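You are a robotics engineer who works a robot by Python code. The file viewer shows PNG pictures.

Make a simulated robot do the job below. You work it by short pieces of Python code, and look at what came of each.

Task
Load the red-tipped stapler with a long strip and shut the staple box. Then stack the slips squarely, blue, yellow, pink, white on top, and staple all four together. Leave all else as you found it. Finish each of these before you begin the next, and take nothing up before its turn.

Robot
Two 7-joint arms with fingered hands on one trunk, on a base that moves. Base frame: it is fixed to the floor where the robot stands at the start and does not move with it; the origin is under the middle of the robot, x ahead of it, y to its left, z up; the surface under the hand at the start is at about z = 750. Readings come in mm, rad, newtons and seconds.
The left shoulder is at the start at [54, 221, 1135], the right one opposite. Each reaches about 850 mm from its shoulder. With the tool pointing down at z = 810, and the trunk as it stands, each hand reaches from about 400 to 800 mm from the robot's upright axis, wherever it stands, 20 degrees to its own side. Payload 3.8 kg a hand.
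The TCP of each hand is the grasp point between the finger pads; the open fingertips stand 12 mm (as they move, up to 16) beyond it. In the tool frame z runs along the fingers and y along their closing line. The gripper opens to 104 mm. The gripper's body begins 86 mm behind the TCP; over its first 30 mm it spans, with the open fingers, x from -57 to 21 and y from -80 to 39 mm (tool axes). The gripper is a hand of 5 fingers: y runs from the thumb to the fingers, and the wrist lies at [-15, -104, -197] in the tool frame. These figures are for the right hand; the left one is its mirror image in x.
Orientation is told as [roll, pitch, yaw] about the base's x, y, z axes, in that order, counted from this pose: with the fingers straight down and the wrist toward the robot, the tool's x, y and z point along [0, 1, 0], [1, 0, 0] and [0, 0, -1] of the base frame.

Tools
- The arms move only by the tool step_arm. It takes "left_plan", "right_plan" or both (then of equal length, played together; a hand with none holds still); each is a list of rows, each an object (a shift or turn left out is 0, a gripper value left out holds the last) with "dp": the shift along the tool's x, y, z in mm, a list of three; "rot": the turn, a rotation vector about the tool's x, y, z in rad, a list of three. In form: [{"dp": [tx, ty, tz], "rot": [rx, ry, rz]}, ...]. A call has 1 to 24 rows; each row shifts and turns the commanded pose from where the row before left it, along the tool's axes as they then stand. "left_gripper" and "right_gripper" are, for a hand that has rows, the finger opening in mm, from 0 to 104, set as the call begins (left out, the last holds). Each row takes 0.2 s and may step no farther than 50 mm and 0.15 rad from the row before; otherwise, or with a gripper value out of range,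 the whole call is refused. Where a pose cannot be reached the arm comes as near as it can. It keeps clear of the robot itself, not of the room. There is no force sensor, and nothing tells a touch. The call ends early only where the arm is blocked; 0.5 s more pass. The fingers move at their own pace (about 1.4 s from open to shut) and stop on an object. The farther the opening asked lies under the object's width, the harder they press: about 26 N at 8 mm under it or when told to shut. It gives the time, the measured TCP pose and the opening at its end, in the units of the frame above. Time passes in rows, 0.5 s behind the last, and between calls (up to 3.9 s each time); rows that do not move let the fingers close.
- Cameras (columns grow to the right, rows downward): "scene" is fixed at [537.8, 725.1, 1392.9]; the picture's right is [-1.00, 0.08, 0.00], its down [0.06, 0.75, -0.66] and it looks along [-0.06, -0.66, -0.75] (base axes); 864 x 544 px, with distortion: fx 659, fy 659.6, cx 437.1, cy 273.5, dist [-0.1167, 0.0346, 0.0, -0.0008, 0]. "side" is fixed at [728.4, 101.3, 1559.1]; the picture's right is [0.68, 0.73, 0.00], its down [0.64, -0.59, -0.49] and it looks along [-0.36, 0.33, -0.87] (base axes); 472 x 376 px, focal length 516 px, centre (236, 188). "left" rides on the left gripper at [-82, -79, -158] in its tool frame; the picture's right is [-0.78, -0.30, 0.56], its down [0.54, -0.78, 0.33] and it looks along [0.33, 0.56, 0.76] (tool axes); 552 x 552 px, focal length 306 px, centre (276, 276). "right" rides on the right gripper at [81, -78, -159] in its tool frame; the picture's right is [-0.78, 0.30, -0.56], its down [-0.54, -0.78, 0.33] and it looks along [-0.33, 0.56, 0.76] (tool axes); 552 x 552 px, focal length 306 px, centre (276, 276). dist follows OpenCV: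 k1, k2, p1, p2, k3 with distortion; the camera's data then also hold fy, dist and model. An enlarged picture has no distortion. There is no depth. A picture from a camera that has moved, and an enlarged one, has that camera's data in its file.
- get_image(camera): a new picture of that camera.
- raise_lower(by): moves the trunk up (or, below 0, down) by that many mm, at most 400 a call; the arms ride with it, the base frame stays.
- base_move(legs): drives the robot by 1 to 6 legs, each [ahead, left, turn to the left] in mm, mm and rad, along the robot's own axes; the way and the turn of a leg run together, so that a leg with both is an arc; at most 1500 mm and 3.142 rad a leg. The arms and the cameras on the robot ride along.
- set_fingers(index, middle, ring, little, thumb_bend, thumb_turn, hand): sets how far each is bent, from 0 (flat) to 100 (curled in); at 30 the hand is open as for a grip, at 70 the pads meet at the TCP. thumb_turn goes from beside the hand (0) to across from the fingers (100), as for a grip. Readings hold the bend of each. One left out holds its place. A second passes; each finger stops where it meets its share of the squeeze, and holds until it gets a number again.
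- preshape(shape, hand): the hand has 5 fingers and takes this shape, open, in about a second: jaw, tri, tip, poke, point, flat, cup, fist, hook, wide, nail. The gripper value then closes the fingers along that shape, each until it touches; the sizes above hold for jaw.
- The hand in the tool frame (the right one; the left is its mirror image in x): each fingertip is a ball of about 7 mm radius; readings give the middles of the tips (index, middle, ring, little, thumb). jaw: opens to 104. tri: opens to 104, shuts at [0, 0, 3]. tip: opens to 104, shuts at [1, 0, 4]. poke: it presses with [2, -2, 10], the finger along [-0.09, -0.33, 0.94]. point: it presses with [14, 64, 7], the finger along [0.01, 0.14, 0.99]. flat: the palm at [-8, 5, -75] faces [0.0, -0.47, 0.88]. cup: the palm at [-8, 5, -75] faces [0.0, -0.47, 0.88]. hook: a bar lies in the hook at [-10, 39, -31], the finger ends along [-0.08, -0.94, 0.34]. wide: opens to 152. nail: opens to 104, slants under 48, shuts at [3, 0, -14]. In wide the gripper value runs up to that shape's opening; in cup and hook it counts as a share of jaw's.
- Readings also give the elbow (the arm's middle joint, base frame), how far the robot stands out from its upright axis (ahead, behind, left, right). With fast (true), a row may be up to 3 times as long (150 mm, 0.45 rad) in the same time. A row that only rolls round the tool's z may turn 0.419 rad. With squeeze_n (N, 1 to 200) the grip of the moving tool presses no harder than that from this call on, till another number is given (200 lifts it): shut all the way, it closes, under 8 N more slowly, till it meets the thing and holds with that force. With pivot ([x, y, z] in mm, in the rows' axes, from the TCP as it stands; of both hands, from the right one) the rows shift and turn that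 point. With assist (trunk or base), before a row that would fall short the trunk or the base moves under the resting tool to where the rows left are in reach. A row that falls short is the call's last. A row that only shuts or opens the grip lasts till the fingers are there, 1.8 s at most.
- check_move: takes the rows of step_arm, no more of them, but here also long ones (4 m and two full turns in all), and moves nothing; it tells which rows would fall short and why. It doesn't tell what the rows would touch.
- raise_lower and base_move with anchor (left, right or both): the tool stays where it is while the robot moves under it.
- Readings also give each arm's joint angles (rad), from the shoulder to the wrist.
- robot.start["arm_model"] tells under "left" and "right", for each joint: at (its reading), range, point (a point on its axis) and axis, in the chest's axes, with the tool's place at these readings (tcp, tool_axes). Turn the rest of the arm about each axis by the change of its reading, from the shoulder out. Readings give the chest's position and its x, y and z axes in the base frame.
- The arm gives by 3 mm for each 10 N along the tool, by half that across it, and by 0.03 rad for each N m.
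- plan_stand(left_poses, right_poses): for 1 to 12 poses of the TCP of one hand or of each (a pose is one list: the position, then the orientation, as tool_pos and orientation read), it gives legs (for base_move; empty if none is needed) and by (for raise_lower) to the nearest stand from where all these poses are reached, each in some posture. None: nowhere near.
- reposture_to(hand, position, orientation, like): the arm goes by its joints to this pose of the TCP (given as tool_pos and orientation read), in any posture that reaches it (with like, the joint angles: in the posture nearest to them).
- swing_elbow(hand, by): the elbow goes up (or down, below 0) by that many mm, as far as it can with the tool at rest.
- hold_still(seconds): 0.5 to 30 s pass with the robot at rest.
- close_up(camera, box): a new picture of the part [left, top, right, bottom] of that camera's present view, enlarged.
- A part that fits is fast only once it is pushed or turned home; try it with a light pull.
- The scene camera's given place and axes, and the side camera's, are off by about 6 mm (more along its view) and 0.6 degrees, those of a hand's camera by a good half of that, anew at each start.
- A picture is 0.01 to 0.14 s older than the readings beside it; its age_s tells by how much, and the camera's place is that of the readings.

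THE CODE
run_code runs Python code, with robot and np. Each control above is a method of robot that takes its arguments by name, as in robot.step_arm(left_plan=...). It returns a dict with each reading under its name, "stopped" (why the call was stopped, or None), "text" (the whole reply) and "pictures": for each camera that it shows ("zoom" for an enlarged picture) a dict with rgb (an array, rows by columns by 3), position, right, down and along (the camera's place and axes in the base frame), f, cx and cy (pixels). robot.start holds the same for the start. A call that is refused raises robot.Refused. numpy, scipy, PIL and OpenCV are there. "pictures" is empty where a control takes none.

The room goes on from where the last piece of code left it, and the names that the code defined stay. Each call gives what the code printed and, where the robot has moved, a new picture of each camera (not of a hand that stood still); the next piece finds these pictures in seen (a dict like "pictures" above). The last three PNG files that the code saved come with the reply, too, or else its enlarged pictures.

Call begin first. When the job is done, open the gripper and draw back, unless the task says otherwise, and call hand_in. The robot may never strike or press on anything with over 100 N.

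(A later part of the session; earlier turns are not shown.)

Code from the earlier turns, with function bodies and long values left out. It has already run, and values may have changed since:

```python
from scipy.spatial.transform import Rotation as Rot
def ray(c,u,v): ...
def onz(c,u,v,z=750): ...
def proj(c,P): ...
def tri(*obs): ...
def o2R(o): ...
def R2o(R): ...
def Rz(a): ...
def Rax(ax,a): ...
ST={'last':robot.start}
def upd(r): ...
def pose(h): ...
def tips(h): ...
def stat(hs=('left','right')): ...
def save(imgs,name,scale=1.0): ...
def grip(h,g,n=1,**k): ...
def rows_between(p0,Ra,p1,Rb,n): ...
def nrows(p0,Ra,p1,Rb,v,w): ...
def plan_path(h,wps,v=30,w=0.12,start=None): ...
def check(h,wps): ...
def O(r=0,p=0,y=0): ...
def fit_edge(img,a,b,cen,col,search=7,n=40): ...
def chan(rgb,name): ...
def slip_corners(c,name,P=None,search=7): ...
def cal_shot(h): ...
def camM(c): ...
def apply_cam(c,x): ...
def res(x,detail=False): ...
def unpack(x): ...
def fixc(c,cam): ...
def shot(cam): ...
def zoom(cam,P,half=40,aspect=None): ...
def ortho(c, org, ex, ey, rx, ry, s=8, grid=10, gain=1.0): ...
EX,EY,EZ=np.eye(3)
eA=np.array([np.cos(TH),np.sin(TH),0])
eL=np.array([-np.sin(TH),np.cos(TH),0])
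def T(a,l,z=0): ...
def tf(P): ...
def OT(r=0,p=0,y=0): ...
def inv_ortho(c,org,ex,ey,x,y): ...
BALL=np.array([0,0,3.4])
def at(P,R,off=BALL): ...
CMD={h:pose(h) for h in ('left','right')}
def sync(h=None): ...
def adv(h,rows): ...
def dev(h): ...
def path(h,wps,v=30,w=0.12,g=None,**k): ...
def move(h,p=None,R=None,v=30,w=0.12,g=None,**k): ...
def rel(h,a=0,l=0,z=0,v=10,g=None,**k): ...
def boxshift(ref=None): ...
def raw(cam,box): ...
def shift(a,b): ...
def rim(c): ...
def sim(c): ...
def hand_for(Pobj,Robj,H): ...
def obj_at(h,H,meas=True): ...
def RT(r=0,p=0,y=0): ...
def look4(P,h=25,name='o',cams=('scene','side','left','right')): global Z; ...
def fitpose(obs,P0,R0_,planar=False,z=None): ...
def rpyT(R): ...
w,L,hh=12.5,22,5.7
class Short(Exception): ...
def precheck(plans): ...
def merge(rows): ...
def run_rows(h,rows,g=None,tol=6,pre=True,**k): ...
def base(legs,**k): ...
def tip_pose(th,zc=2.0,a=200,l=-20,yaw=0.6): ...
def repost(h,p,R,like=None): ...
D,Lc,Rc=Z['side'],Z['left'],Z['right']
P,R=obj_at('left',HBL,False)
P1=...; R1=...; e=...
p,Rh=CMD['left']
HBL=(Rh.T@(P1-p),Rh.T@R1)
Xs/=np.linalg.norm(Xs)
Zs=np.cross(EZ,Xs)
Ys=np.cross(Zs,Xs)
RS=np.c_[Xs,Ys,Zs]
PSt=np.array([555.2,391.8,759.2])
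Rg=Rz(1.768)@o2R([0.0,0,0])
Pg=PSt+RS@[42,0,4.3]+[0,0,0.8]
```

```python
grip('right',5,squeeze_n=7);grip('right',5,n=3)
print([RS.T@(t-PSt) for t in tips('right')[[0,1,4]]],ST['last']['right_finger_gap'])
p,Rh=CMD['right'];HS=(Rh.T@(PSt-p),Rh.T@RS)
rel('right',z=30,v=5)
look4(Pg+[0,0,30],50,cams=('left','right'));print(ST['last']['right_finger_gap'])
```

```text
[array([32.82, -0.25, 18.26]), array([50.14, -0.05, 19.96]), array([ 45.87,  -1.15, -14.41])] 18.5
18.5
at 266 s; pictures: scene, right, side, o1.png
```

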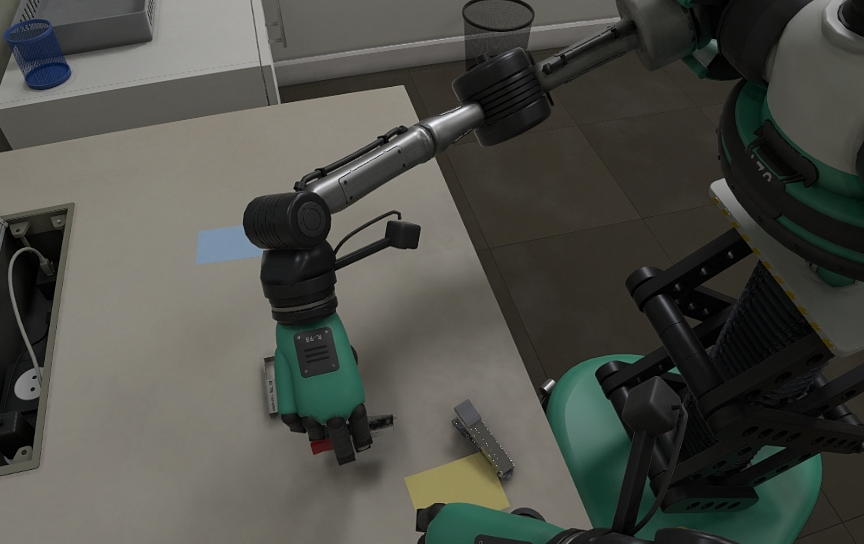

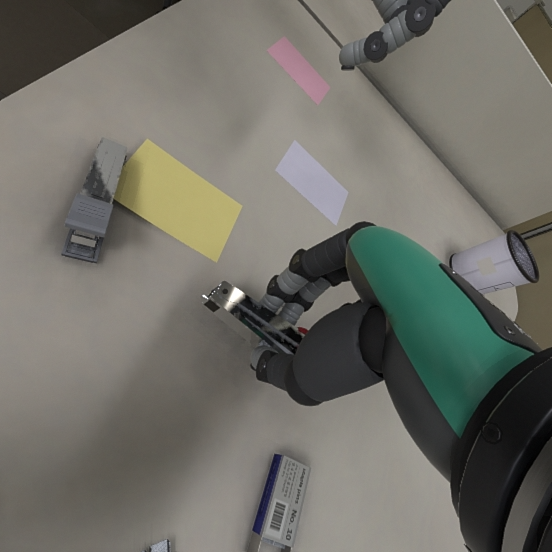

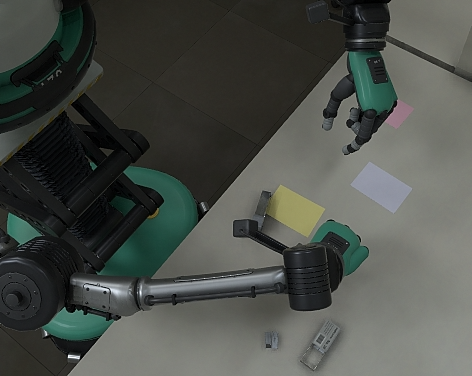

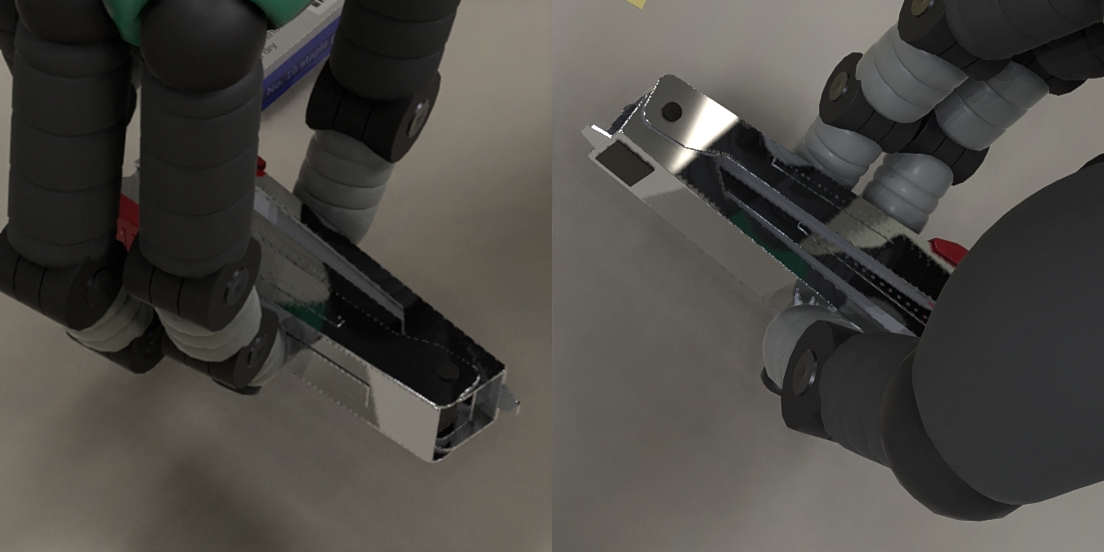

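```python
RUP=np.c_[-eL,eA,EZ]
def SR(t=0,yaw=0): return Rz(yaw)@Rax(eL,t)@RUP
move('right',*hand_for(T(200,30,100),SR(1.57),HS),v=15,w=0.1);print(ST['last']['right_joint angles'])
Pho=T(200,10,110);Rho=SR(0.7)
move('right',*hand_for(Pho,Rho,HS),v=15,w=0.08);print(ST['last']['right_joint angles'])
Rlh=Rax(eL,0.7)@OT(-0.62,0,0)
move('left',at(Pho+Rho@[-35,0,45],Rlh),Rlh,v=25,g=38)
look4(Pho+Rho@[35,0,5],55,cams=('side','left','right'))
```

```text
[1.251, 0.354, -0.963, 1.719, 0.55, -1.585, 0.857]
[0.997, 0.625, -1.241, 2.082, -0.543, -1.243, 1.314]
at 275 s; pictures: scene, right, left, side, o1.png, o2.png
```

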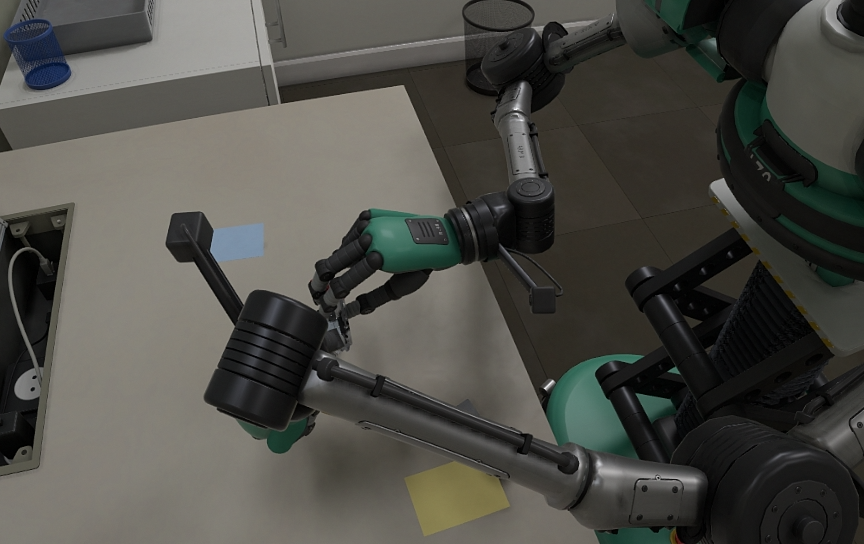

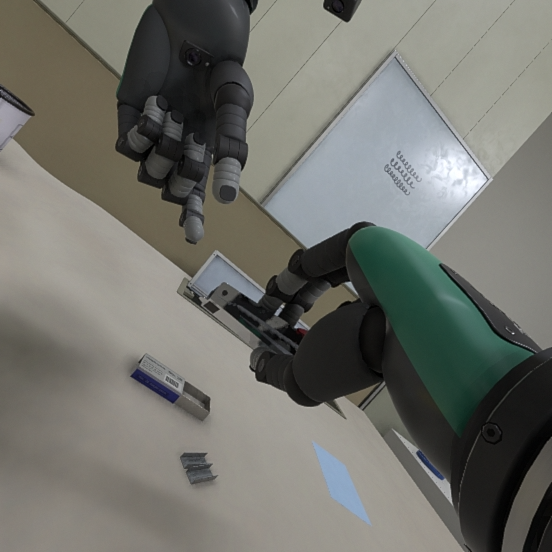

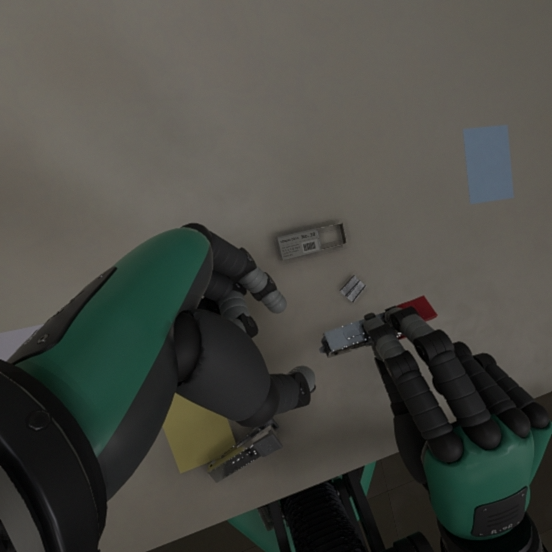

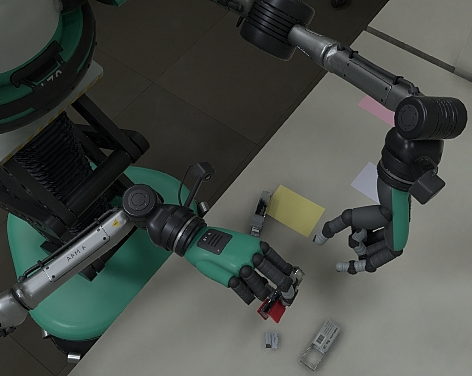

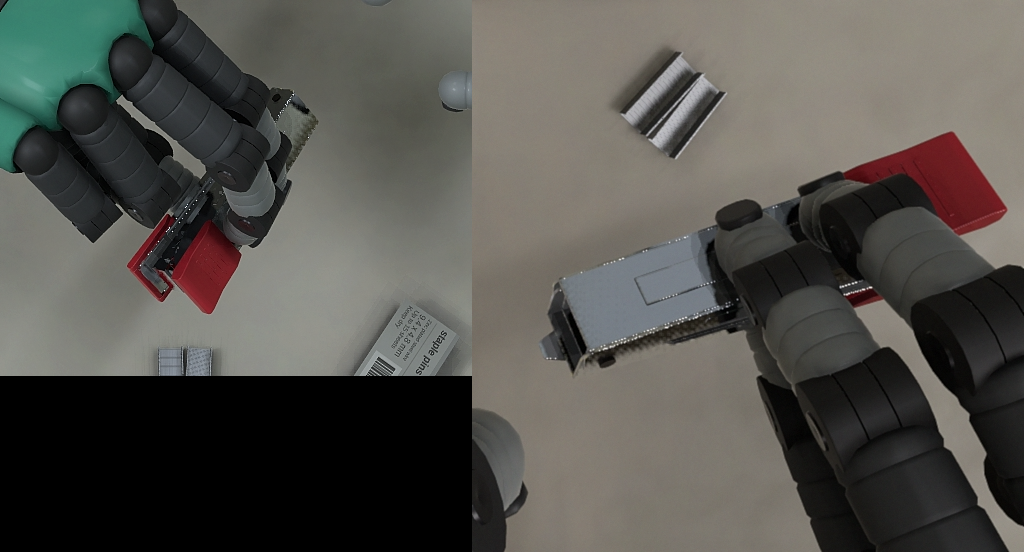

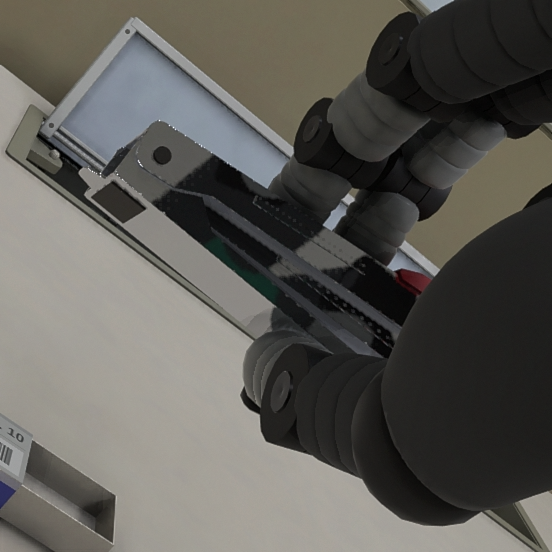

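```python
D,Lc,Rc=Z['side'],Z['left'],Z['right']
Pc,Rcv,e=fitpose([(D,(0,-8.9,0),277,99),(Lc,(0,-8.9,0),133,361),(Rc,(0,-8.9,0),161,155),(Lc,(80.3,9.5,9.2),478,132),(Lc,(80.3,-9.5,9.2),535,210),(D,(80.3,9.5,9.2),210,314),(D,(80.3,-9.5,9.2),171,279),(Lc,(-3.6,8,6.5),88,279),(Lc,(-3.6,-8,6.5),116,350),(Rc,(-3.6,-8,6.5),160,121),(D,(-3.6,8,6.5),319,120)],Pho,Rho@Rax([0,1,0],-0.15))
print(Rho.T@(Pc-Pho),Rot.from_matrix(Rho.T@Rcv).as_euler('xyz'),e)
print([Rcv.T@(t-Pc) for t in tips('right')[[0,1,4]]])
Rlh=Rcv@RUP.T@OT(-0.5,0,0)
move('left',at(Pc+Rcv@[0,0,25],Rlh),Rlh,v=12,g=34)
move('left',at(Pc+Rcv@[17,0,2.0],Rlh),Rlh,v=5)
print([Rcv.T@(t-Pc) for t in tips('left')[[0,4]]])
look4(Pc+Rcv@[25,0,5],45,cams=('left','right'))
```

```text
[0.88 0.49 5.17] [ 0.01 -0.09 -0.  ] 1.3556648595788348
[array([31.69, -1.28, 10.36]), array([49.56, -0.62, 11.7 ]), array([ 41.27,  -1.52, -21.36])]
left off by [-3.08  1.2   1.6 ] [-3.32  3.    3.51]
[array([16.53, 20.89,  1.77]), array([ 15.13, -27.11,   2.03])]
at 278 s; pictures: scene, left, side, o1.png
```

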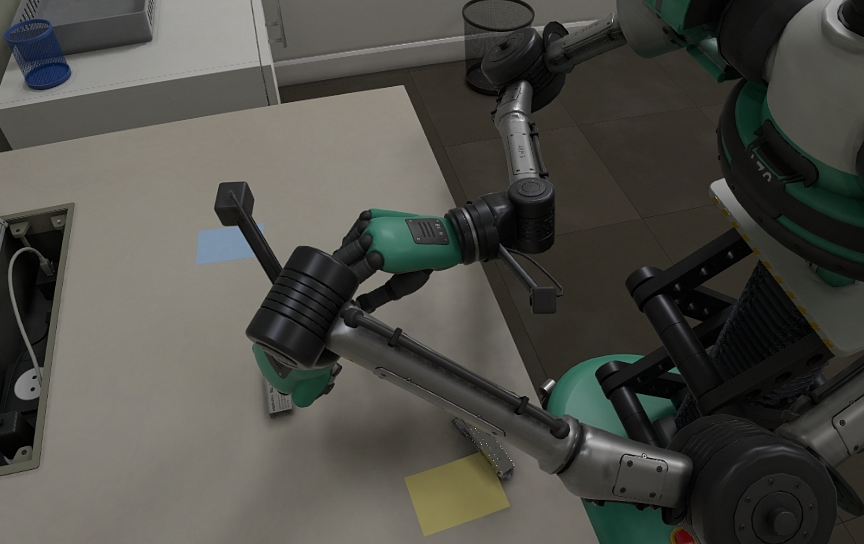

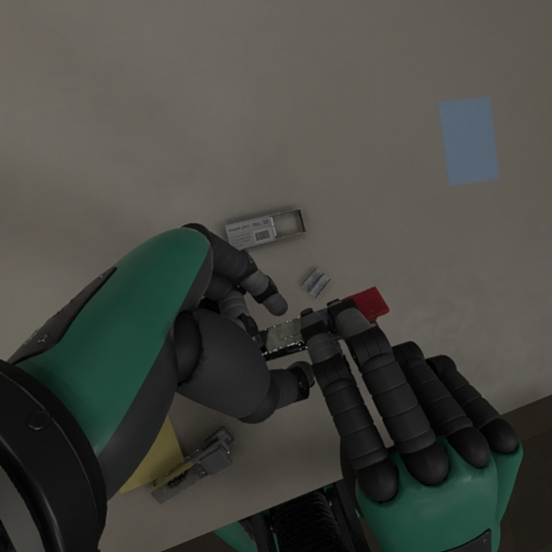

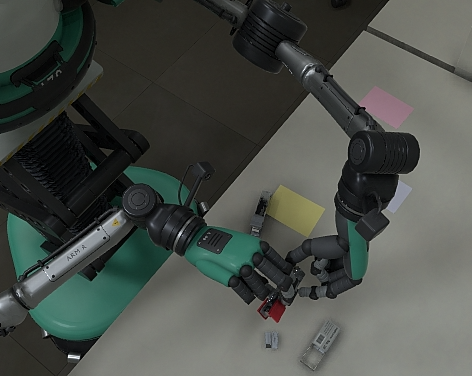

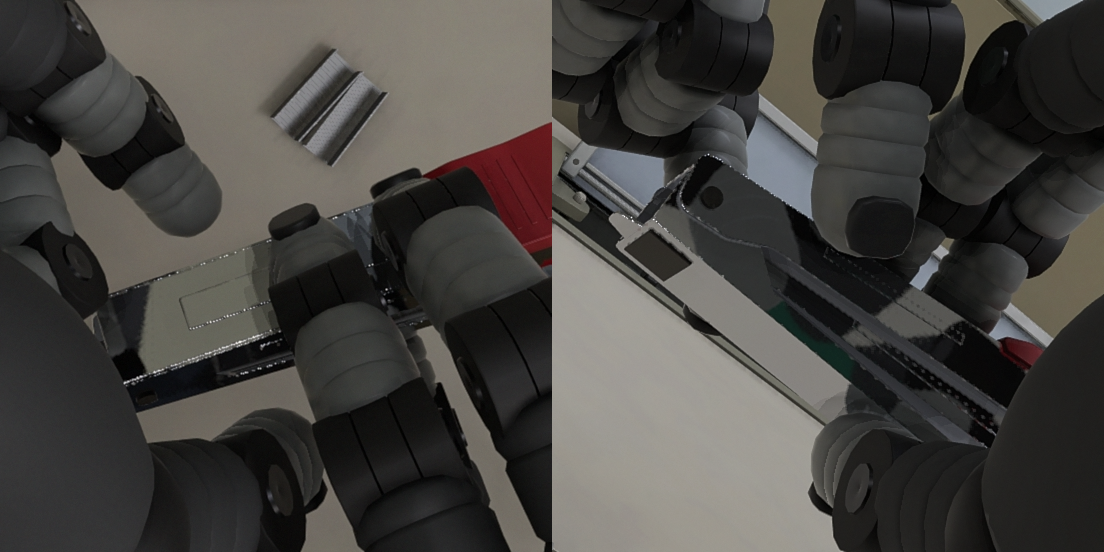

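```python
move('left',CMD['left'][0]+Rcv@[3.5,2.5,-0.3],v=3)
grip('left',0,squeeze_n=6);grip('left',0,n=2)
grip('left',0,n=3,squeeze_n=22)
print([Rcv.T@(t-Pc) for t in tips('left')[[0,4]]],ST['last']['left_finger_gap'])
p,Rh=CMD['left'];HSL=(Rh.T@(Pc-p),Rh.T@Rcv)
grip('right',46)
look4(Pc+Rcv@[35,0,0],50,cams=('side','left','right'))
```

```text
[array([20.85, 12.15,  0.66]), array([ 19.24, -13.86,   1.07])] 11.4
at 283 s; pictures: scene, right, left, side, o1.png, o2.png
```

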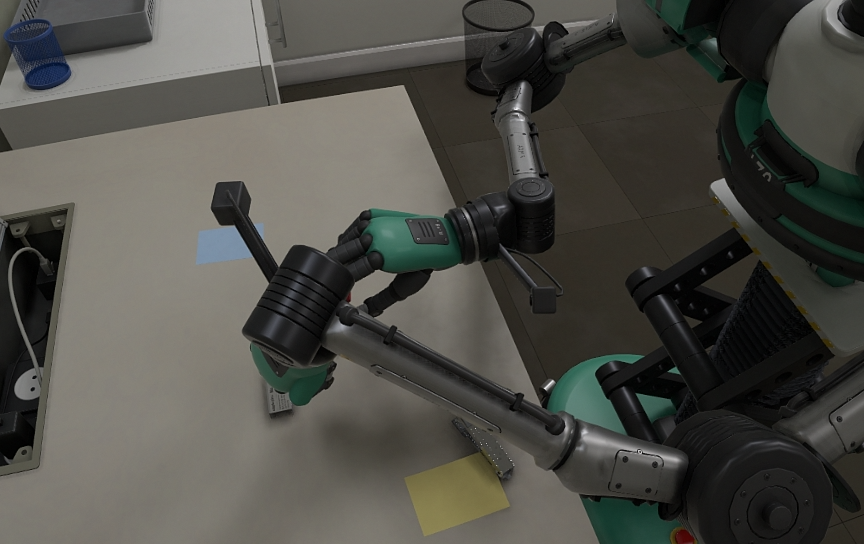

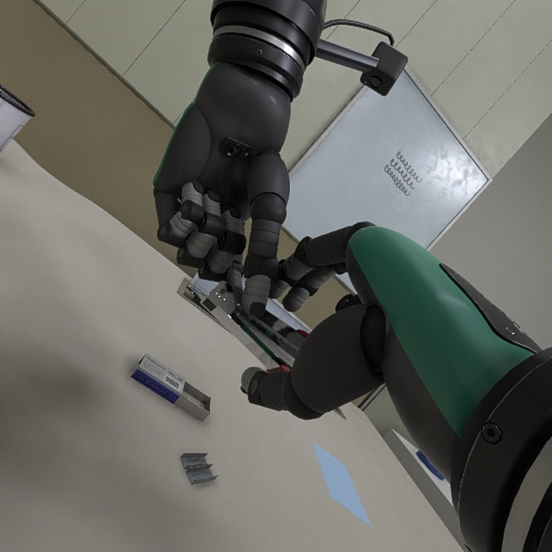

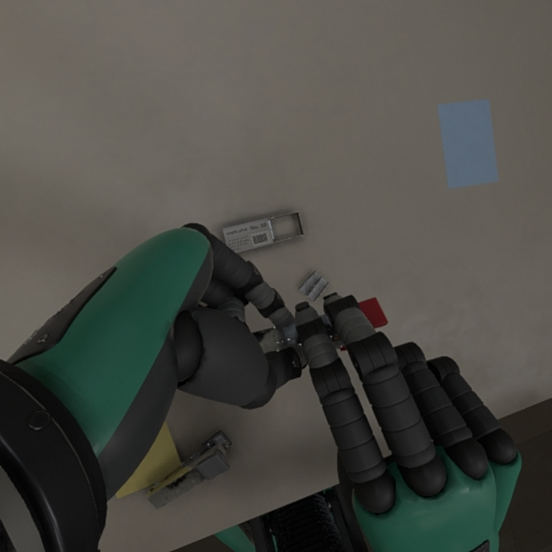

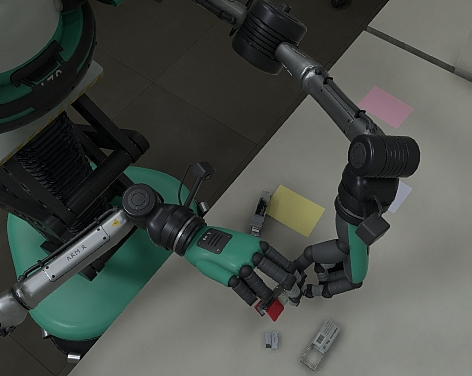

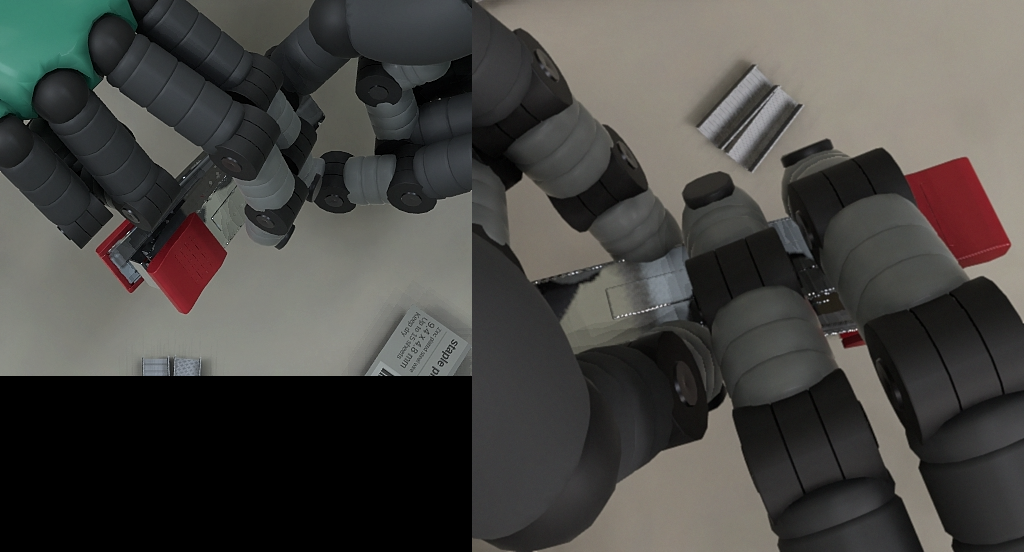

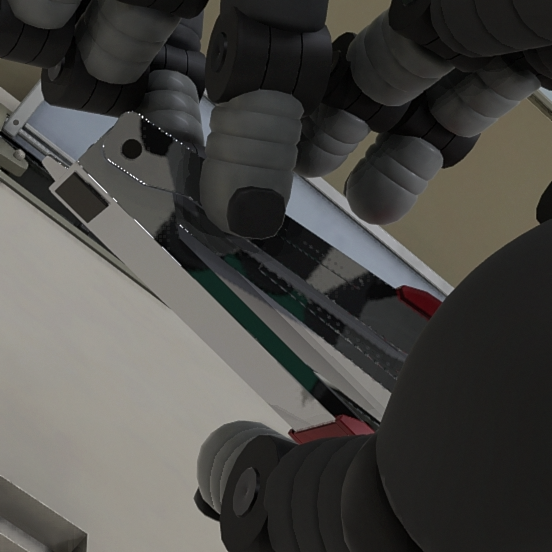

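```python
grip('right',62)
move('right',CMD['right'][0]+Rcv@[10,-40,0],v=8)
move('right',T(150,-170,130),OT(0.1,-0.4,0),v=25)
move('right',T(150,-190,80),OT(0.55,0,0),v=25);print(ST['last']['right_joint angles'])
COVA=np.radians(14.4)
def CR(a): return Rax([0,1,0],-a)
move('left',*hand_for(T(135,-10,40),SR(0)@CR(COVA),HSL),v=12,w=0.07)
look4(T(135,-45,40),50)
```

```text
[0.942, 1.279, -0.848, 2.061, 1.216, -0.75, 0.934]
at 292 s; pictures: scene, right, left, side, o1.png, o2.png
```

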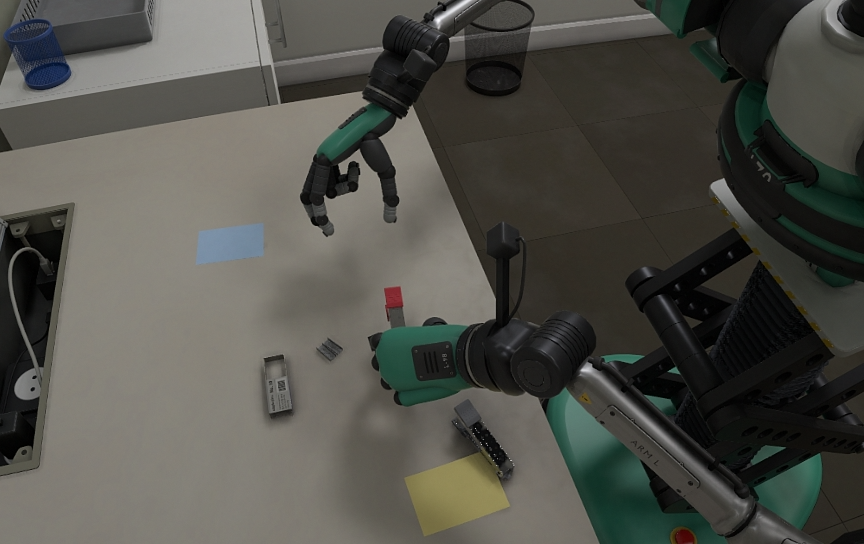

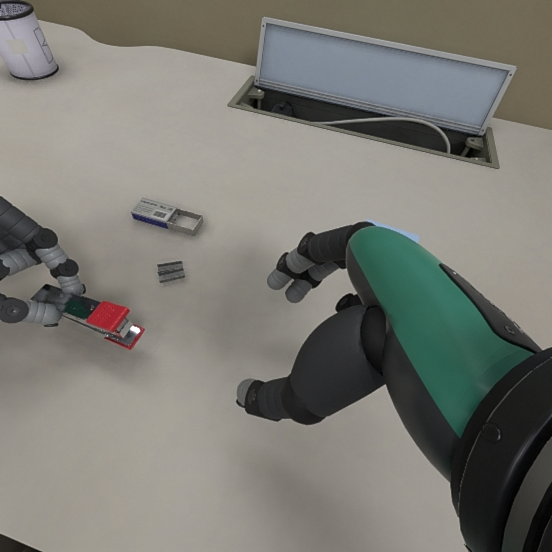

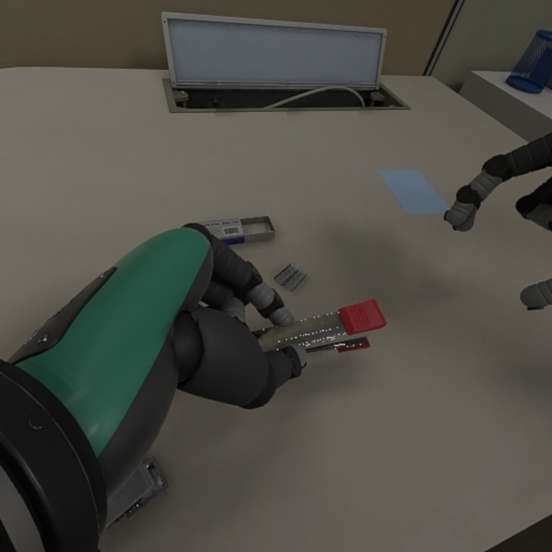

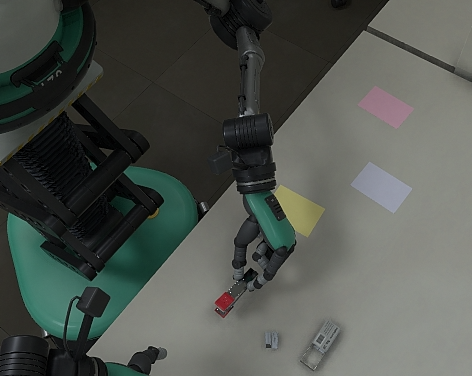

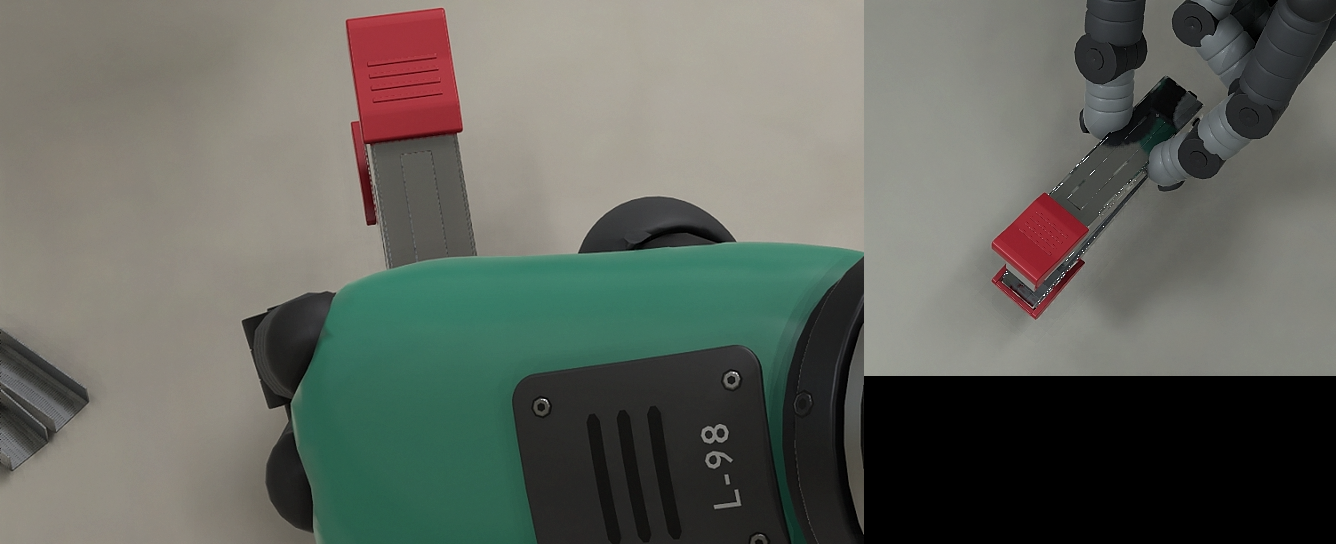

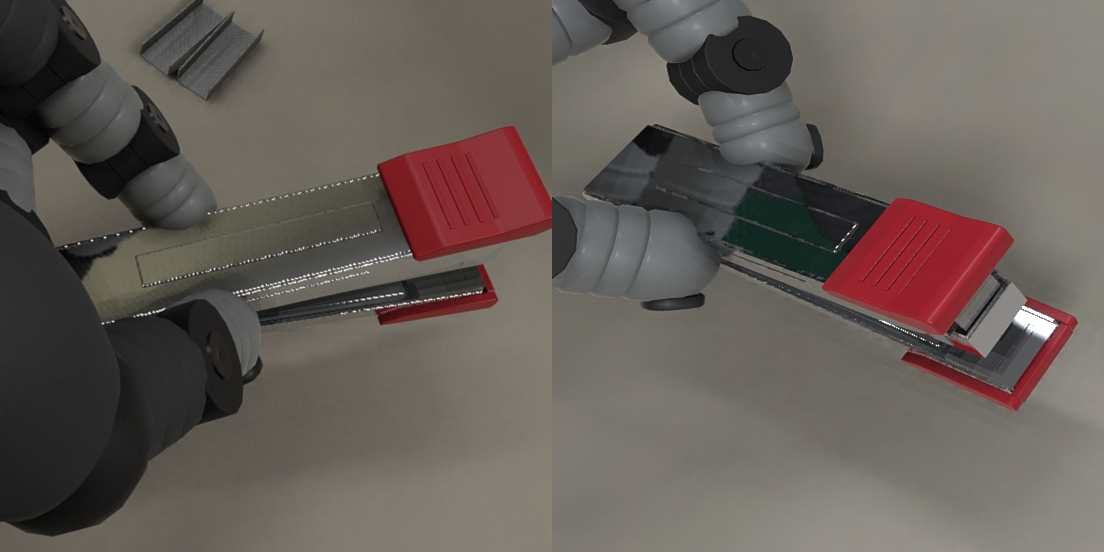

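```python
S,D,Lc,Rc=Z['scene'],Z['side'],Z['left'],Z['right']
cF,cN,rF,rN,bF,bN=(75.5,9.3,28.7),(75.5,-9.3,28.7),(-5.1,8,5.4),(-5.1,-8,5.4),(80.2,9.3,-5.8),(80.2,-9.3,-5.8)
P1,R1,e=fitpose([(S,cF,347,21),(S,cN,444,9),(D,cN,129,246),(D,cF,173,283),(D,bN,129,280),(D,bF,171,316),(D,rN,303,77),(D,rF,337,103),(Lc,cF,513,127),(Lc,bN,498,299),(Lc,(56.3,-9.3,-9),379,325),(Rc,cF,451,228),(Rc,cN,382,328),(Rc,bF,525,320),(Rc,bN,464,403),(Rc,rF,98,126),(Rc,rN,32,191)],T(135,-10,40),SR(0))
print(tf(P1),Rot.from_matrix(RUP.T@R1).as_euler('xyz'),e)
p,Rh=CMD['left'];HSL=(Rh.T@(P1-p),Rh.T@R1)
move('left',*hand_for(T(135,-10,16),SR(0),HSL),v=6,w=0.05)
move('left',*hand_for(T(135,-10,8.3),SR(0),HSL),v=2)
look4(T(135,-45,10),50,cams=('left','right'))
```

```text
[139.    -8.69  44.45] [ 0.01  0.07 -0.07] 2.525561564984022
left off by [-2.01  2.4   1.68] [-0.15  1.2  -1.18]
left off by [-1.63  2.23  3.28] [-0.14  1.2  -4.18]
at 295 s; pictures: scene, left, side, o1.png
```

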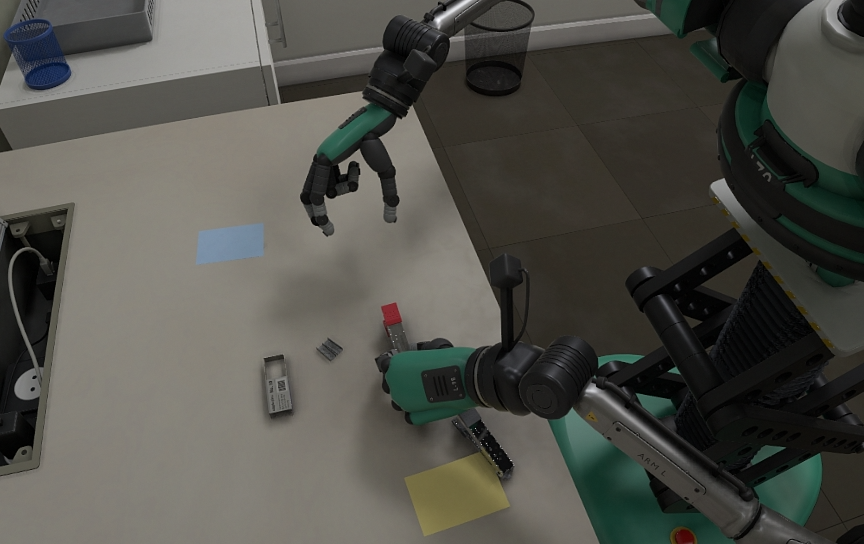

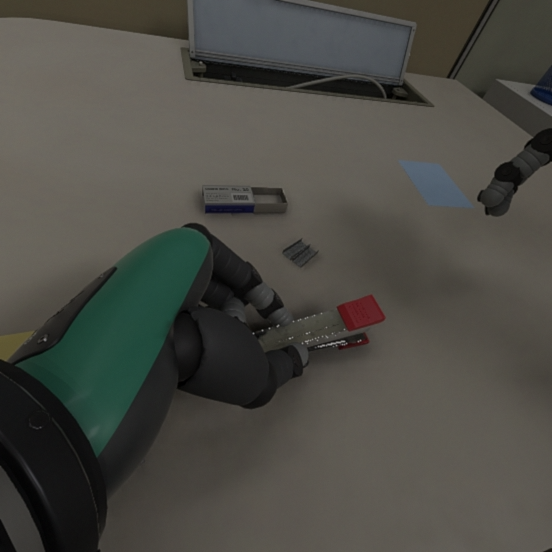

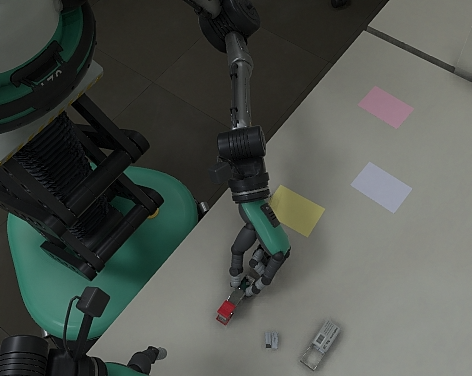

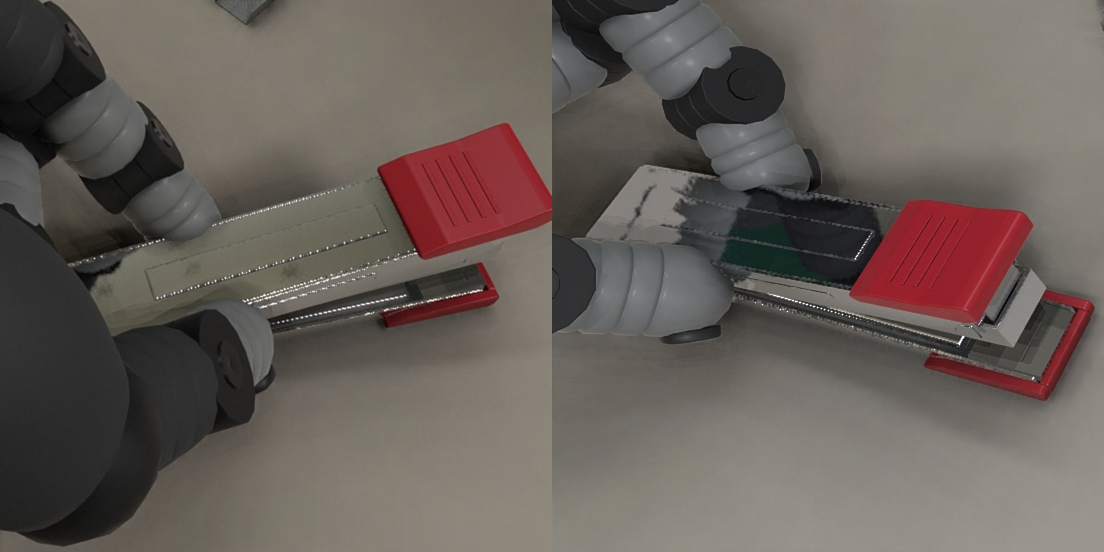

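```python
grip('left',36)
rel('left',z=60,l=20,v=10)
move('left',T(130,60,90),OT(-0.5,0,0),v=25)
def rebias(h,n=6):
    ds=[];rs=[]
    for i in range(n):
        s=1 if i%2==0 else -1
        run_rows(h,[{'dp':[1.5*s,1.5*s,-1.5*s]}],pre=False,tol=9)
        pm,Rm=pose(h);ds.append(pm-CMD[h][0]);rs.append(Rot.from_matrix(Rm@CMD[h][1].T).as_rotvec())
    d=np.mean(ds,0);CMD[h]=(CMD[h][0]+d,Rot.from_rotvec(np.mean(rs,0)).as_matrix()@CMD[h][1]);print('rebias',h,d)
rebias('left');upd(robot.preshape(shape='tip',hand='right'));grip('right',34);rebias('right')
look4(T(135,-48,12),48)
```

```text
rebias left [-1.48  0.18  0.63]
rebias right [ 0.61 -0.61  1.3 ]
at 309 s; pictures: scene, right, left, side, o1.png, o2.png
```

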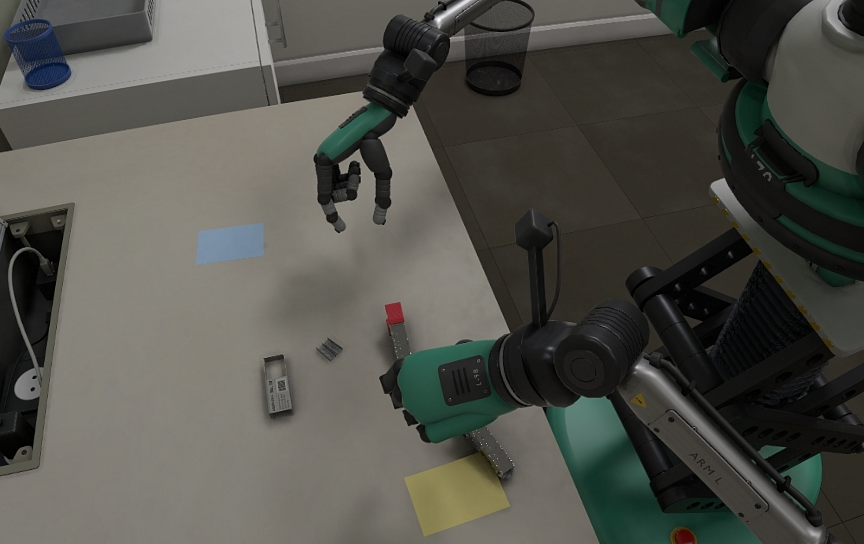

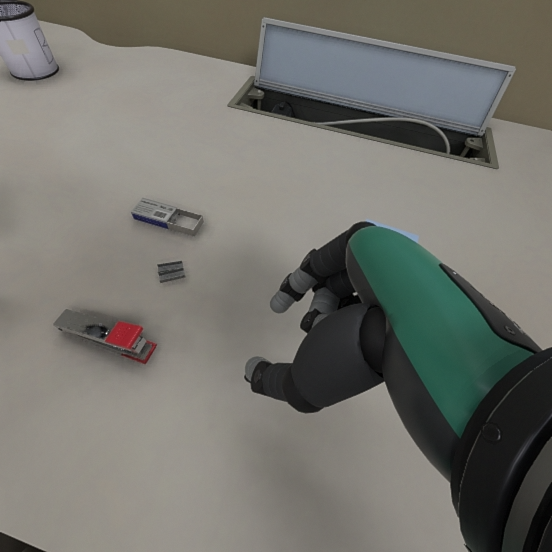

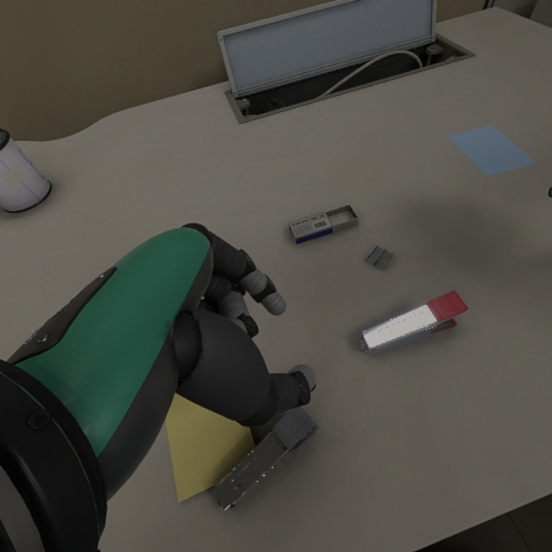

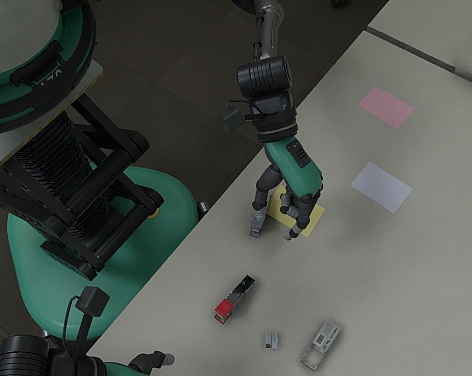

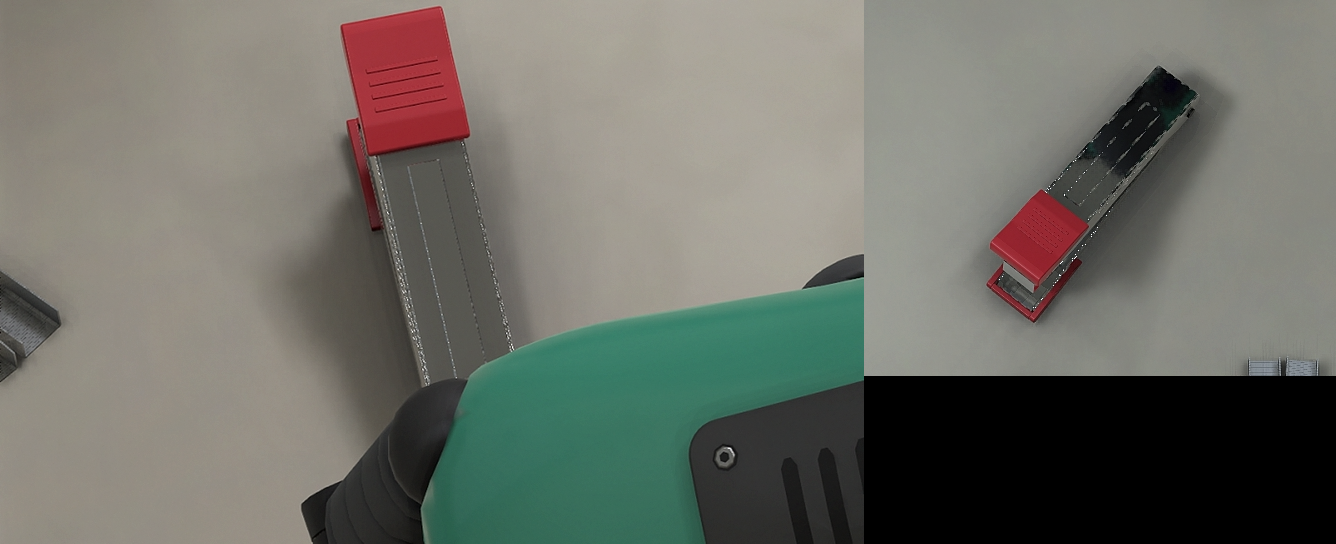

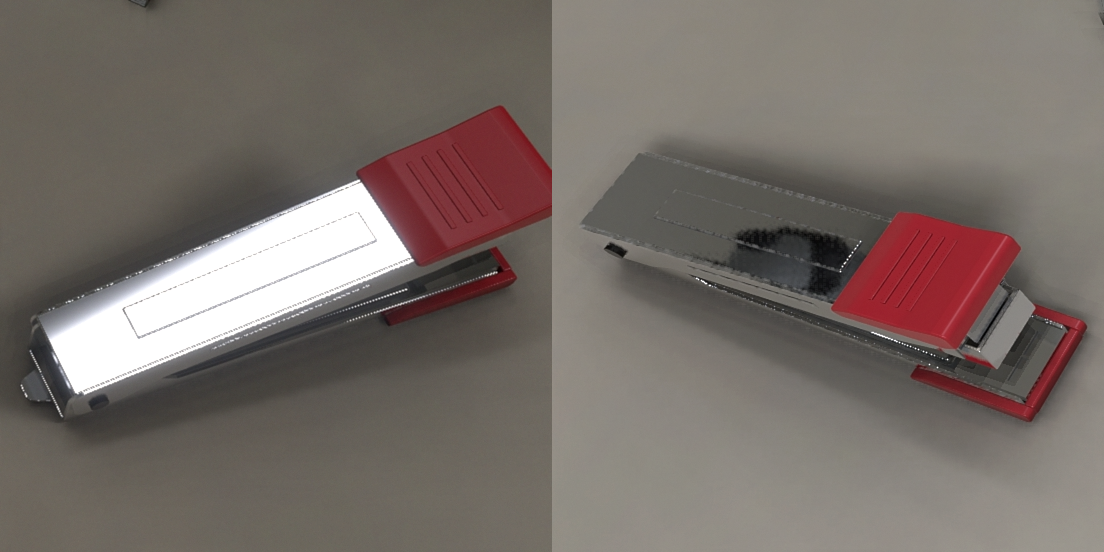

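```python
S,D,Lc,Rc=Z['scene'],Z['side'],Z['left'],Z['right']
PS_,RS,e=fitpose([(S,cF,341,26),(S,cN,442,8),(D,cN,127,246),(D,cF,172,283),(D,bN,123,285),(D,bF,171,320),(D,rN,294,67),(D,rF,334,93),(Lc,cF,501,106),(Lc,bN,517,277),(Lc,(56.3,-9.3,-9),388,326),(Lc,(0,-8.9,0),99,402),(Rc,cF,457,237),(Rc,cN,398,345),(Rc,bF,535,323),(Rc,bN,481,414),(Rc,rF,91,153),(Rc,rN,29,224),(Rc,(0,-8.9,0),62,250)],T(135,-10,9),SR(0))
print(tf(PS_),Rot.from_matrix(RUP.T@RS).as_euler('xyz'),e)
def flat(R):
    x=R[:,0]*[1,1,0];x/=np.linalg.norm(x);return np.c_[x,np.cross(EZ,x),EZ]
RS=flat(RS);PS_[2]=759.0
def SP(x,y,z): return PS_+RS@np.array([x,y,z],float)
def SO(r,p=0,y=0): return RS@RUP.T@OT(r,p,y)
Rr_=SO(0.6);Rl=SO(-0.45)
move('right',at(SP(105,0,15),Rr_),Rr_,v=20)
move('right',at(SP(72,0,-1.0),Rr_),Rr_,v=6)
move('left',at(SP(50,0,60),Rl),Rl,v=20)
move('left',at(SP(66,0,23),Rl),Rl,v=6)
print([RS.T@(t-PS_) for t in tips('right')[[0,4]]],[RS.T@(t-PS_) for t in tips('left')[[0,4]]])
look4(SP(65,0,10),40,cams=('side','left','right'))
```

```text
[135.29 -10.59  10.19] [ 0.01  0.03 -0.02] 2.3461512416623562
[array([71.02, 23.23,  0.14]), array([ 71.12, -27.06,   1.54])] [array([66.81, 22.7 , 21.5 ]), array([ 65.85, -29.4 ,  21.44])]
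at 316 s; pictures: scene, right, left, side, o1.png, o2.png
```

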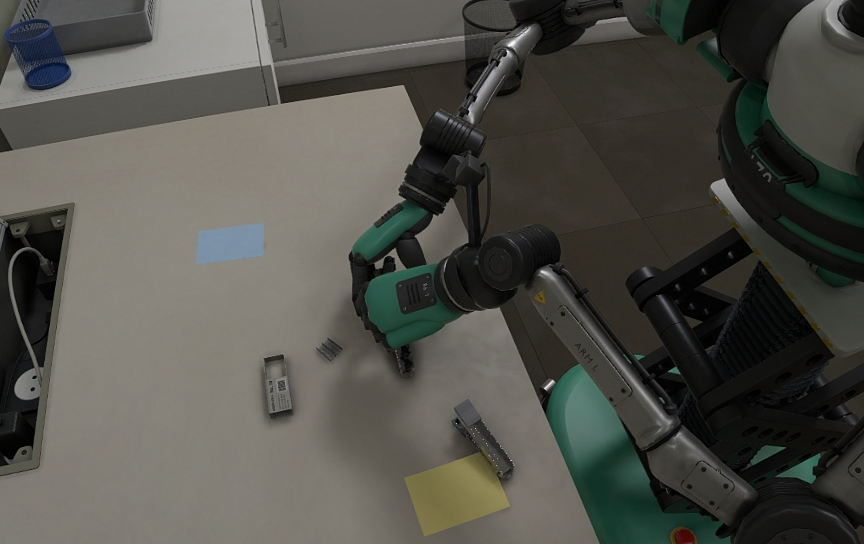

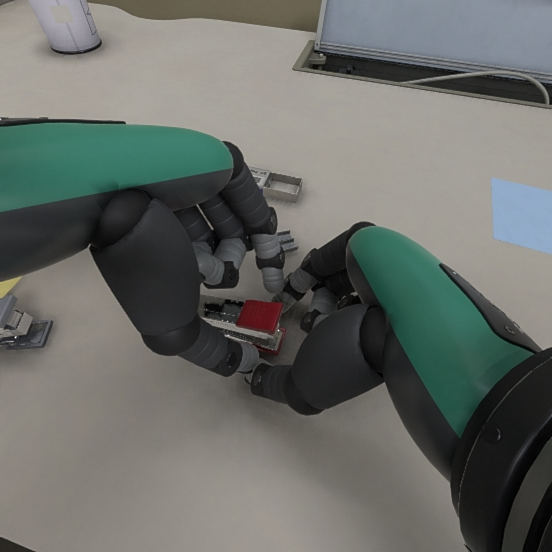

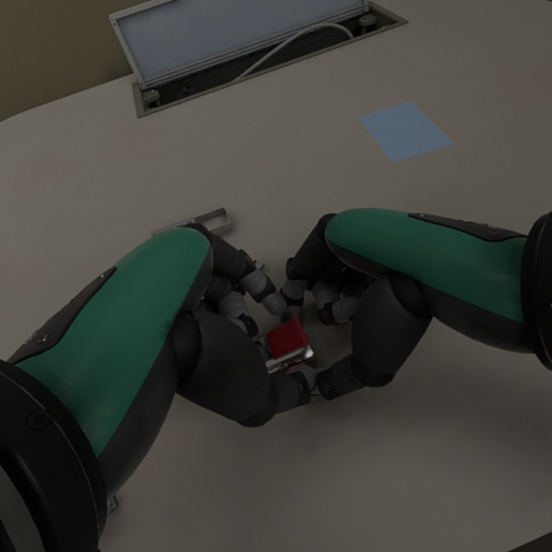

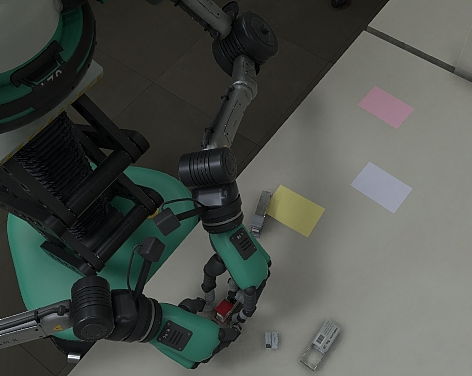

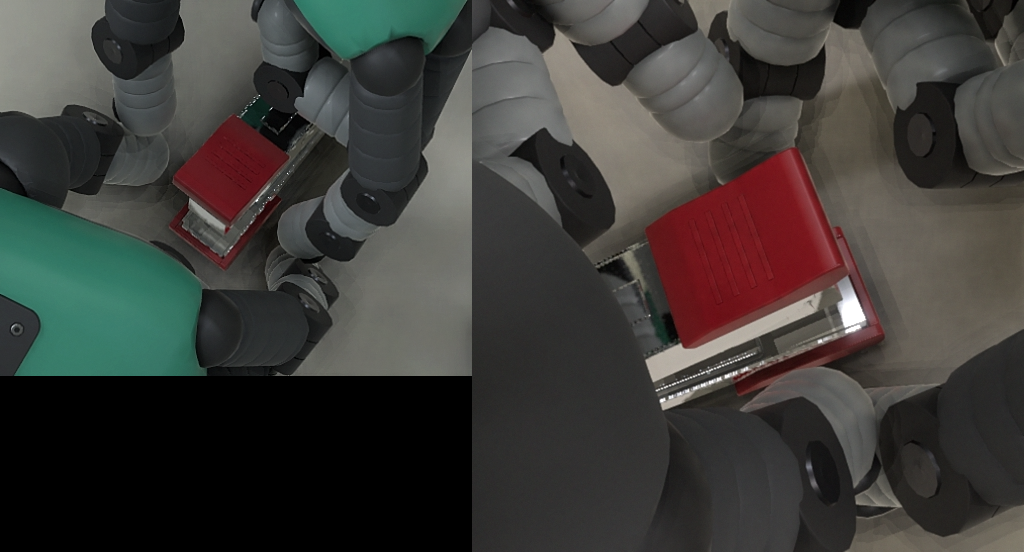

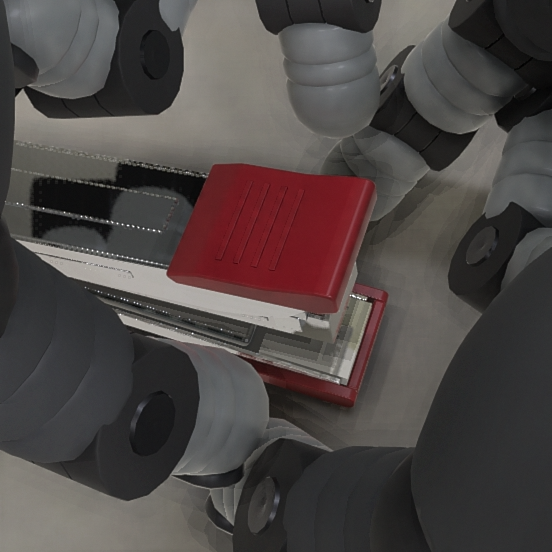

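```python
move('right',CMD['right'][0]+RS@[0,1.3,-2.2],v=2)
move('left',CMD['left'][0]+RS@[0,2.5,1.0],v=2)
def st(): print('R',[RS.T@(t-PS_) for t in tips('right')[[0,4]]],ST['last']['right_finger_gap'],'L',[RS.T@(t-PS_) for t in tips('left')[[0,4]]],ST['last']['left_finger_gap'])
st()
grip('right',0,squeeze_n=6);grip('right',0,n=2,squeeze_n=15);st()
grip('left',0,squeeze_n=6);grip('left',0,n=2,squeeze_n=15);st()
look4(SP(65,0,10),40,name='a',cams=('side','right'))
ball0=RS.T@(CMD['left'][0]+CMD['left'][1]@BALL-PS_);print(ball0)
def cov(a,roll):
    R=SO(roll);return at(PS_+RS@(CR(a)@ball0),R),R
path('left',[cov(np.radians(a),-0.45) for a in np.arange(1.5,15.1,1.5)],v=3);st()
look4(SP(60,0,20),45,name='b',cams=('side','right'))
```

```text
right off by [-1.44  0.97  3.89] [-2.92  4.06  6.94]
R [array([71.04, 23.62, -0.16]), array([ 71.08, -25.58,   0.85])] 35.3 L [array([66.57, 25.67, 24.52]), array([ 65.62, -26.43,  24.41])] 38.5
R [array([69.67,  8.01,  1.9 ]), array([ 70.84, -12.68,   2.51])] 5.3 L [array([66.29, 25.82, 24.2 ]), array([ 65.34, -26.28,  24.14])] 38.5
R [array([70.04,  6.63,  0.64]), array([ 70.5 , -10.57,   2.43])] 0.4 L [array([66.14, 11.77, 26.16]), array([ 65.68, -14.64,  24.34])] 16.6
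[66.   2.5 24. ]
R [array([70.06,  6.82,  0.54]), array([ 70.56, -10.38,   2.33])] 0.3 L [array([59.31,  3.09, 41.19]), array([55.79, -4.81, 42.51])] 0.1
at 324 s; pictures: scene, right, left, side, a1.png, b1.png
```

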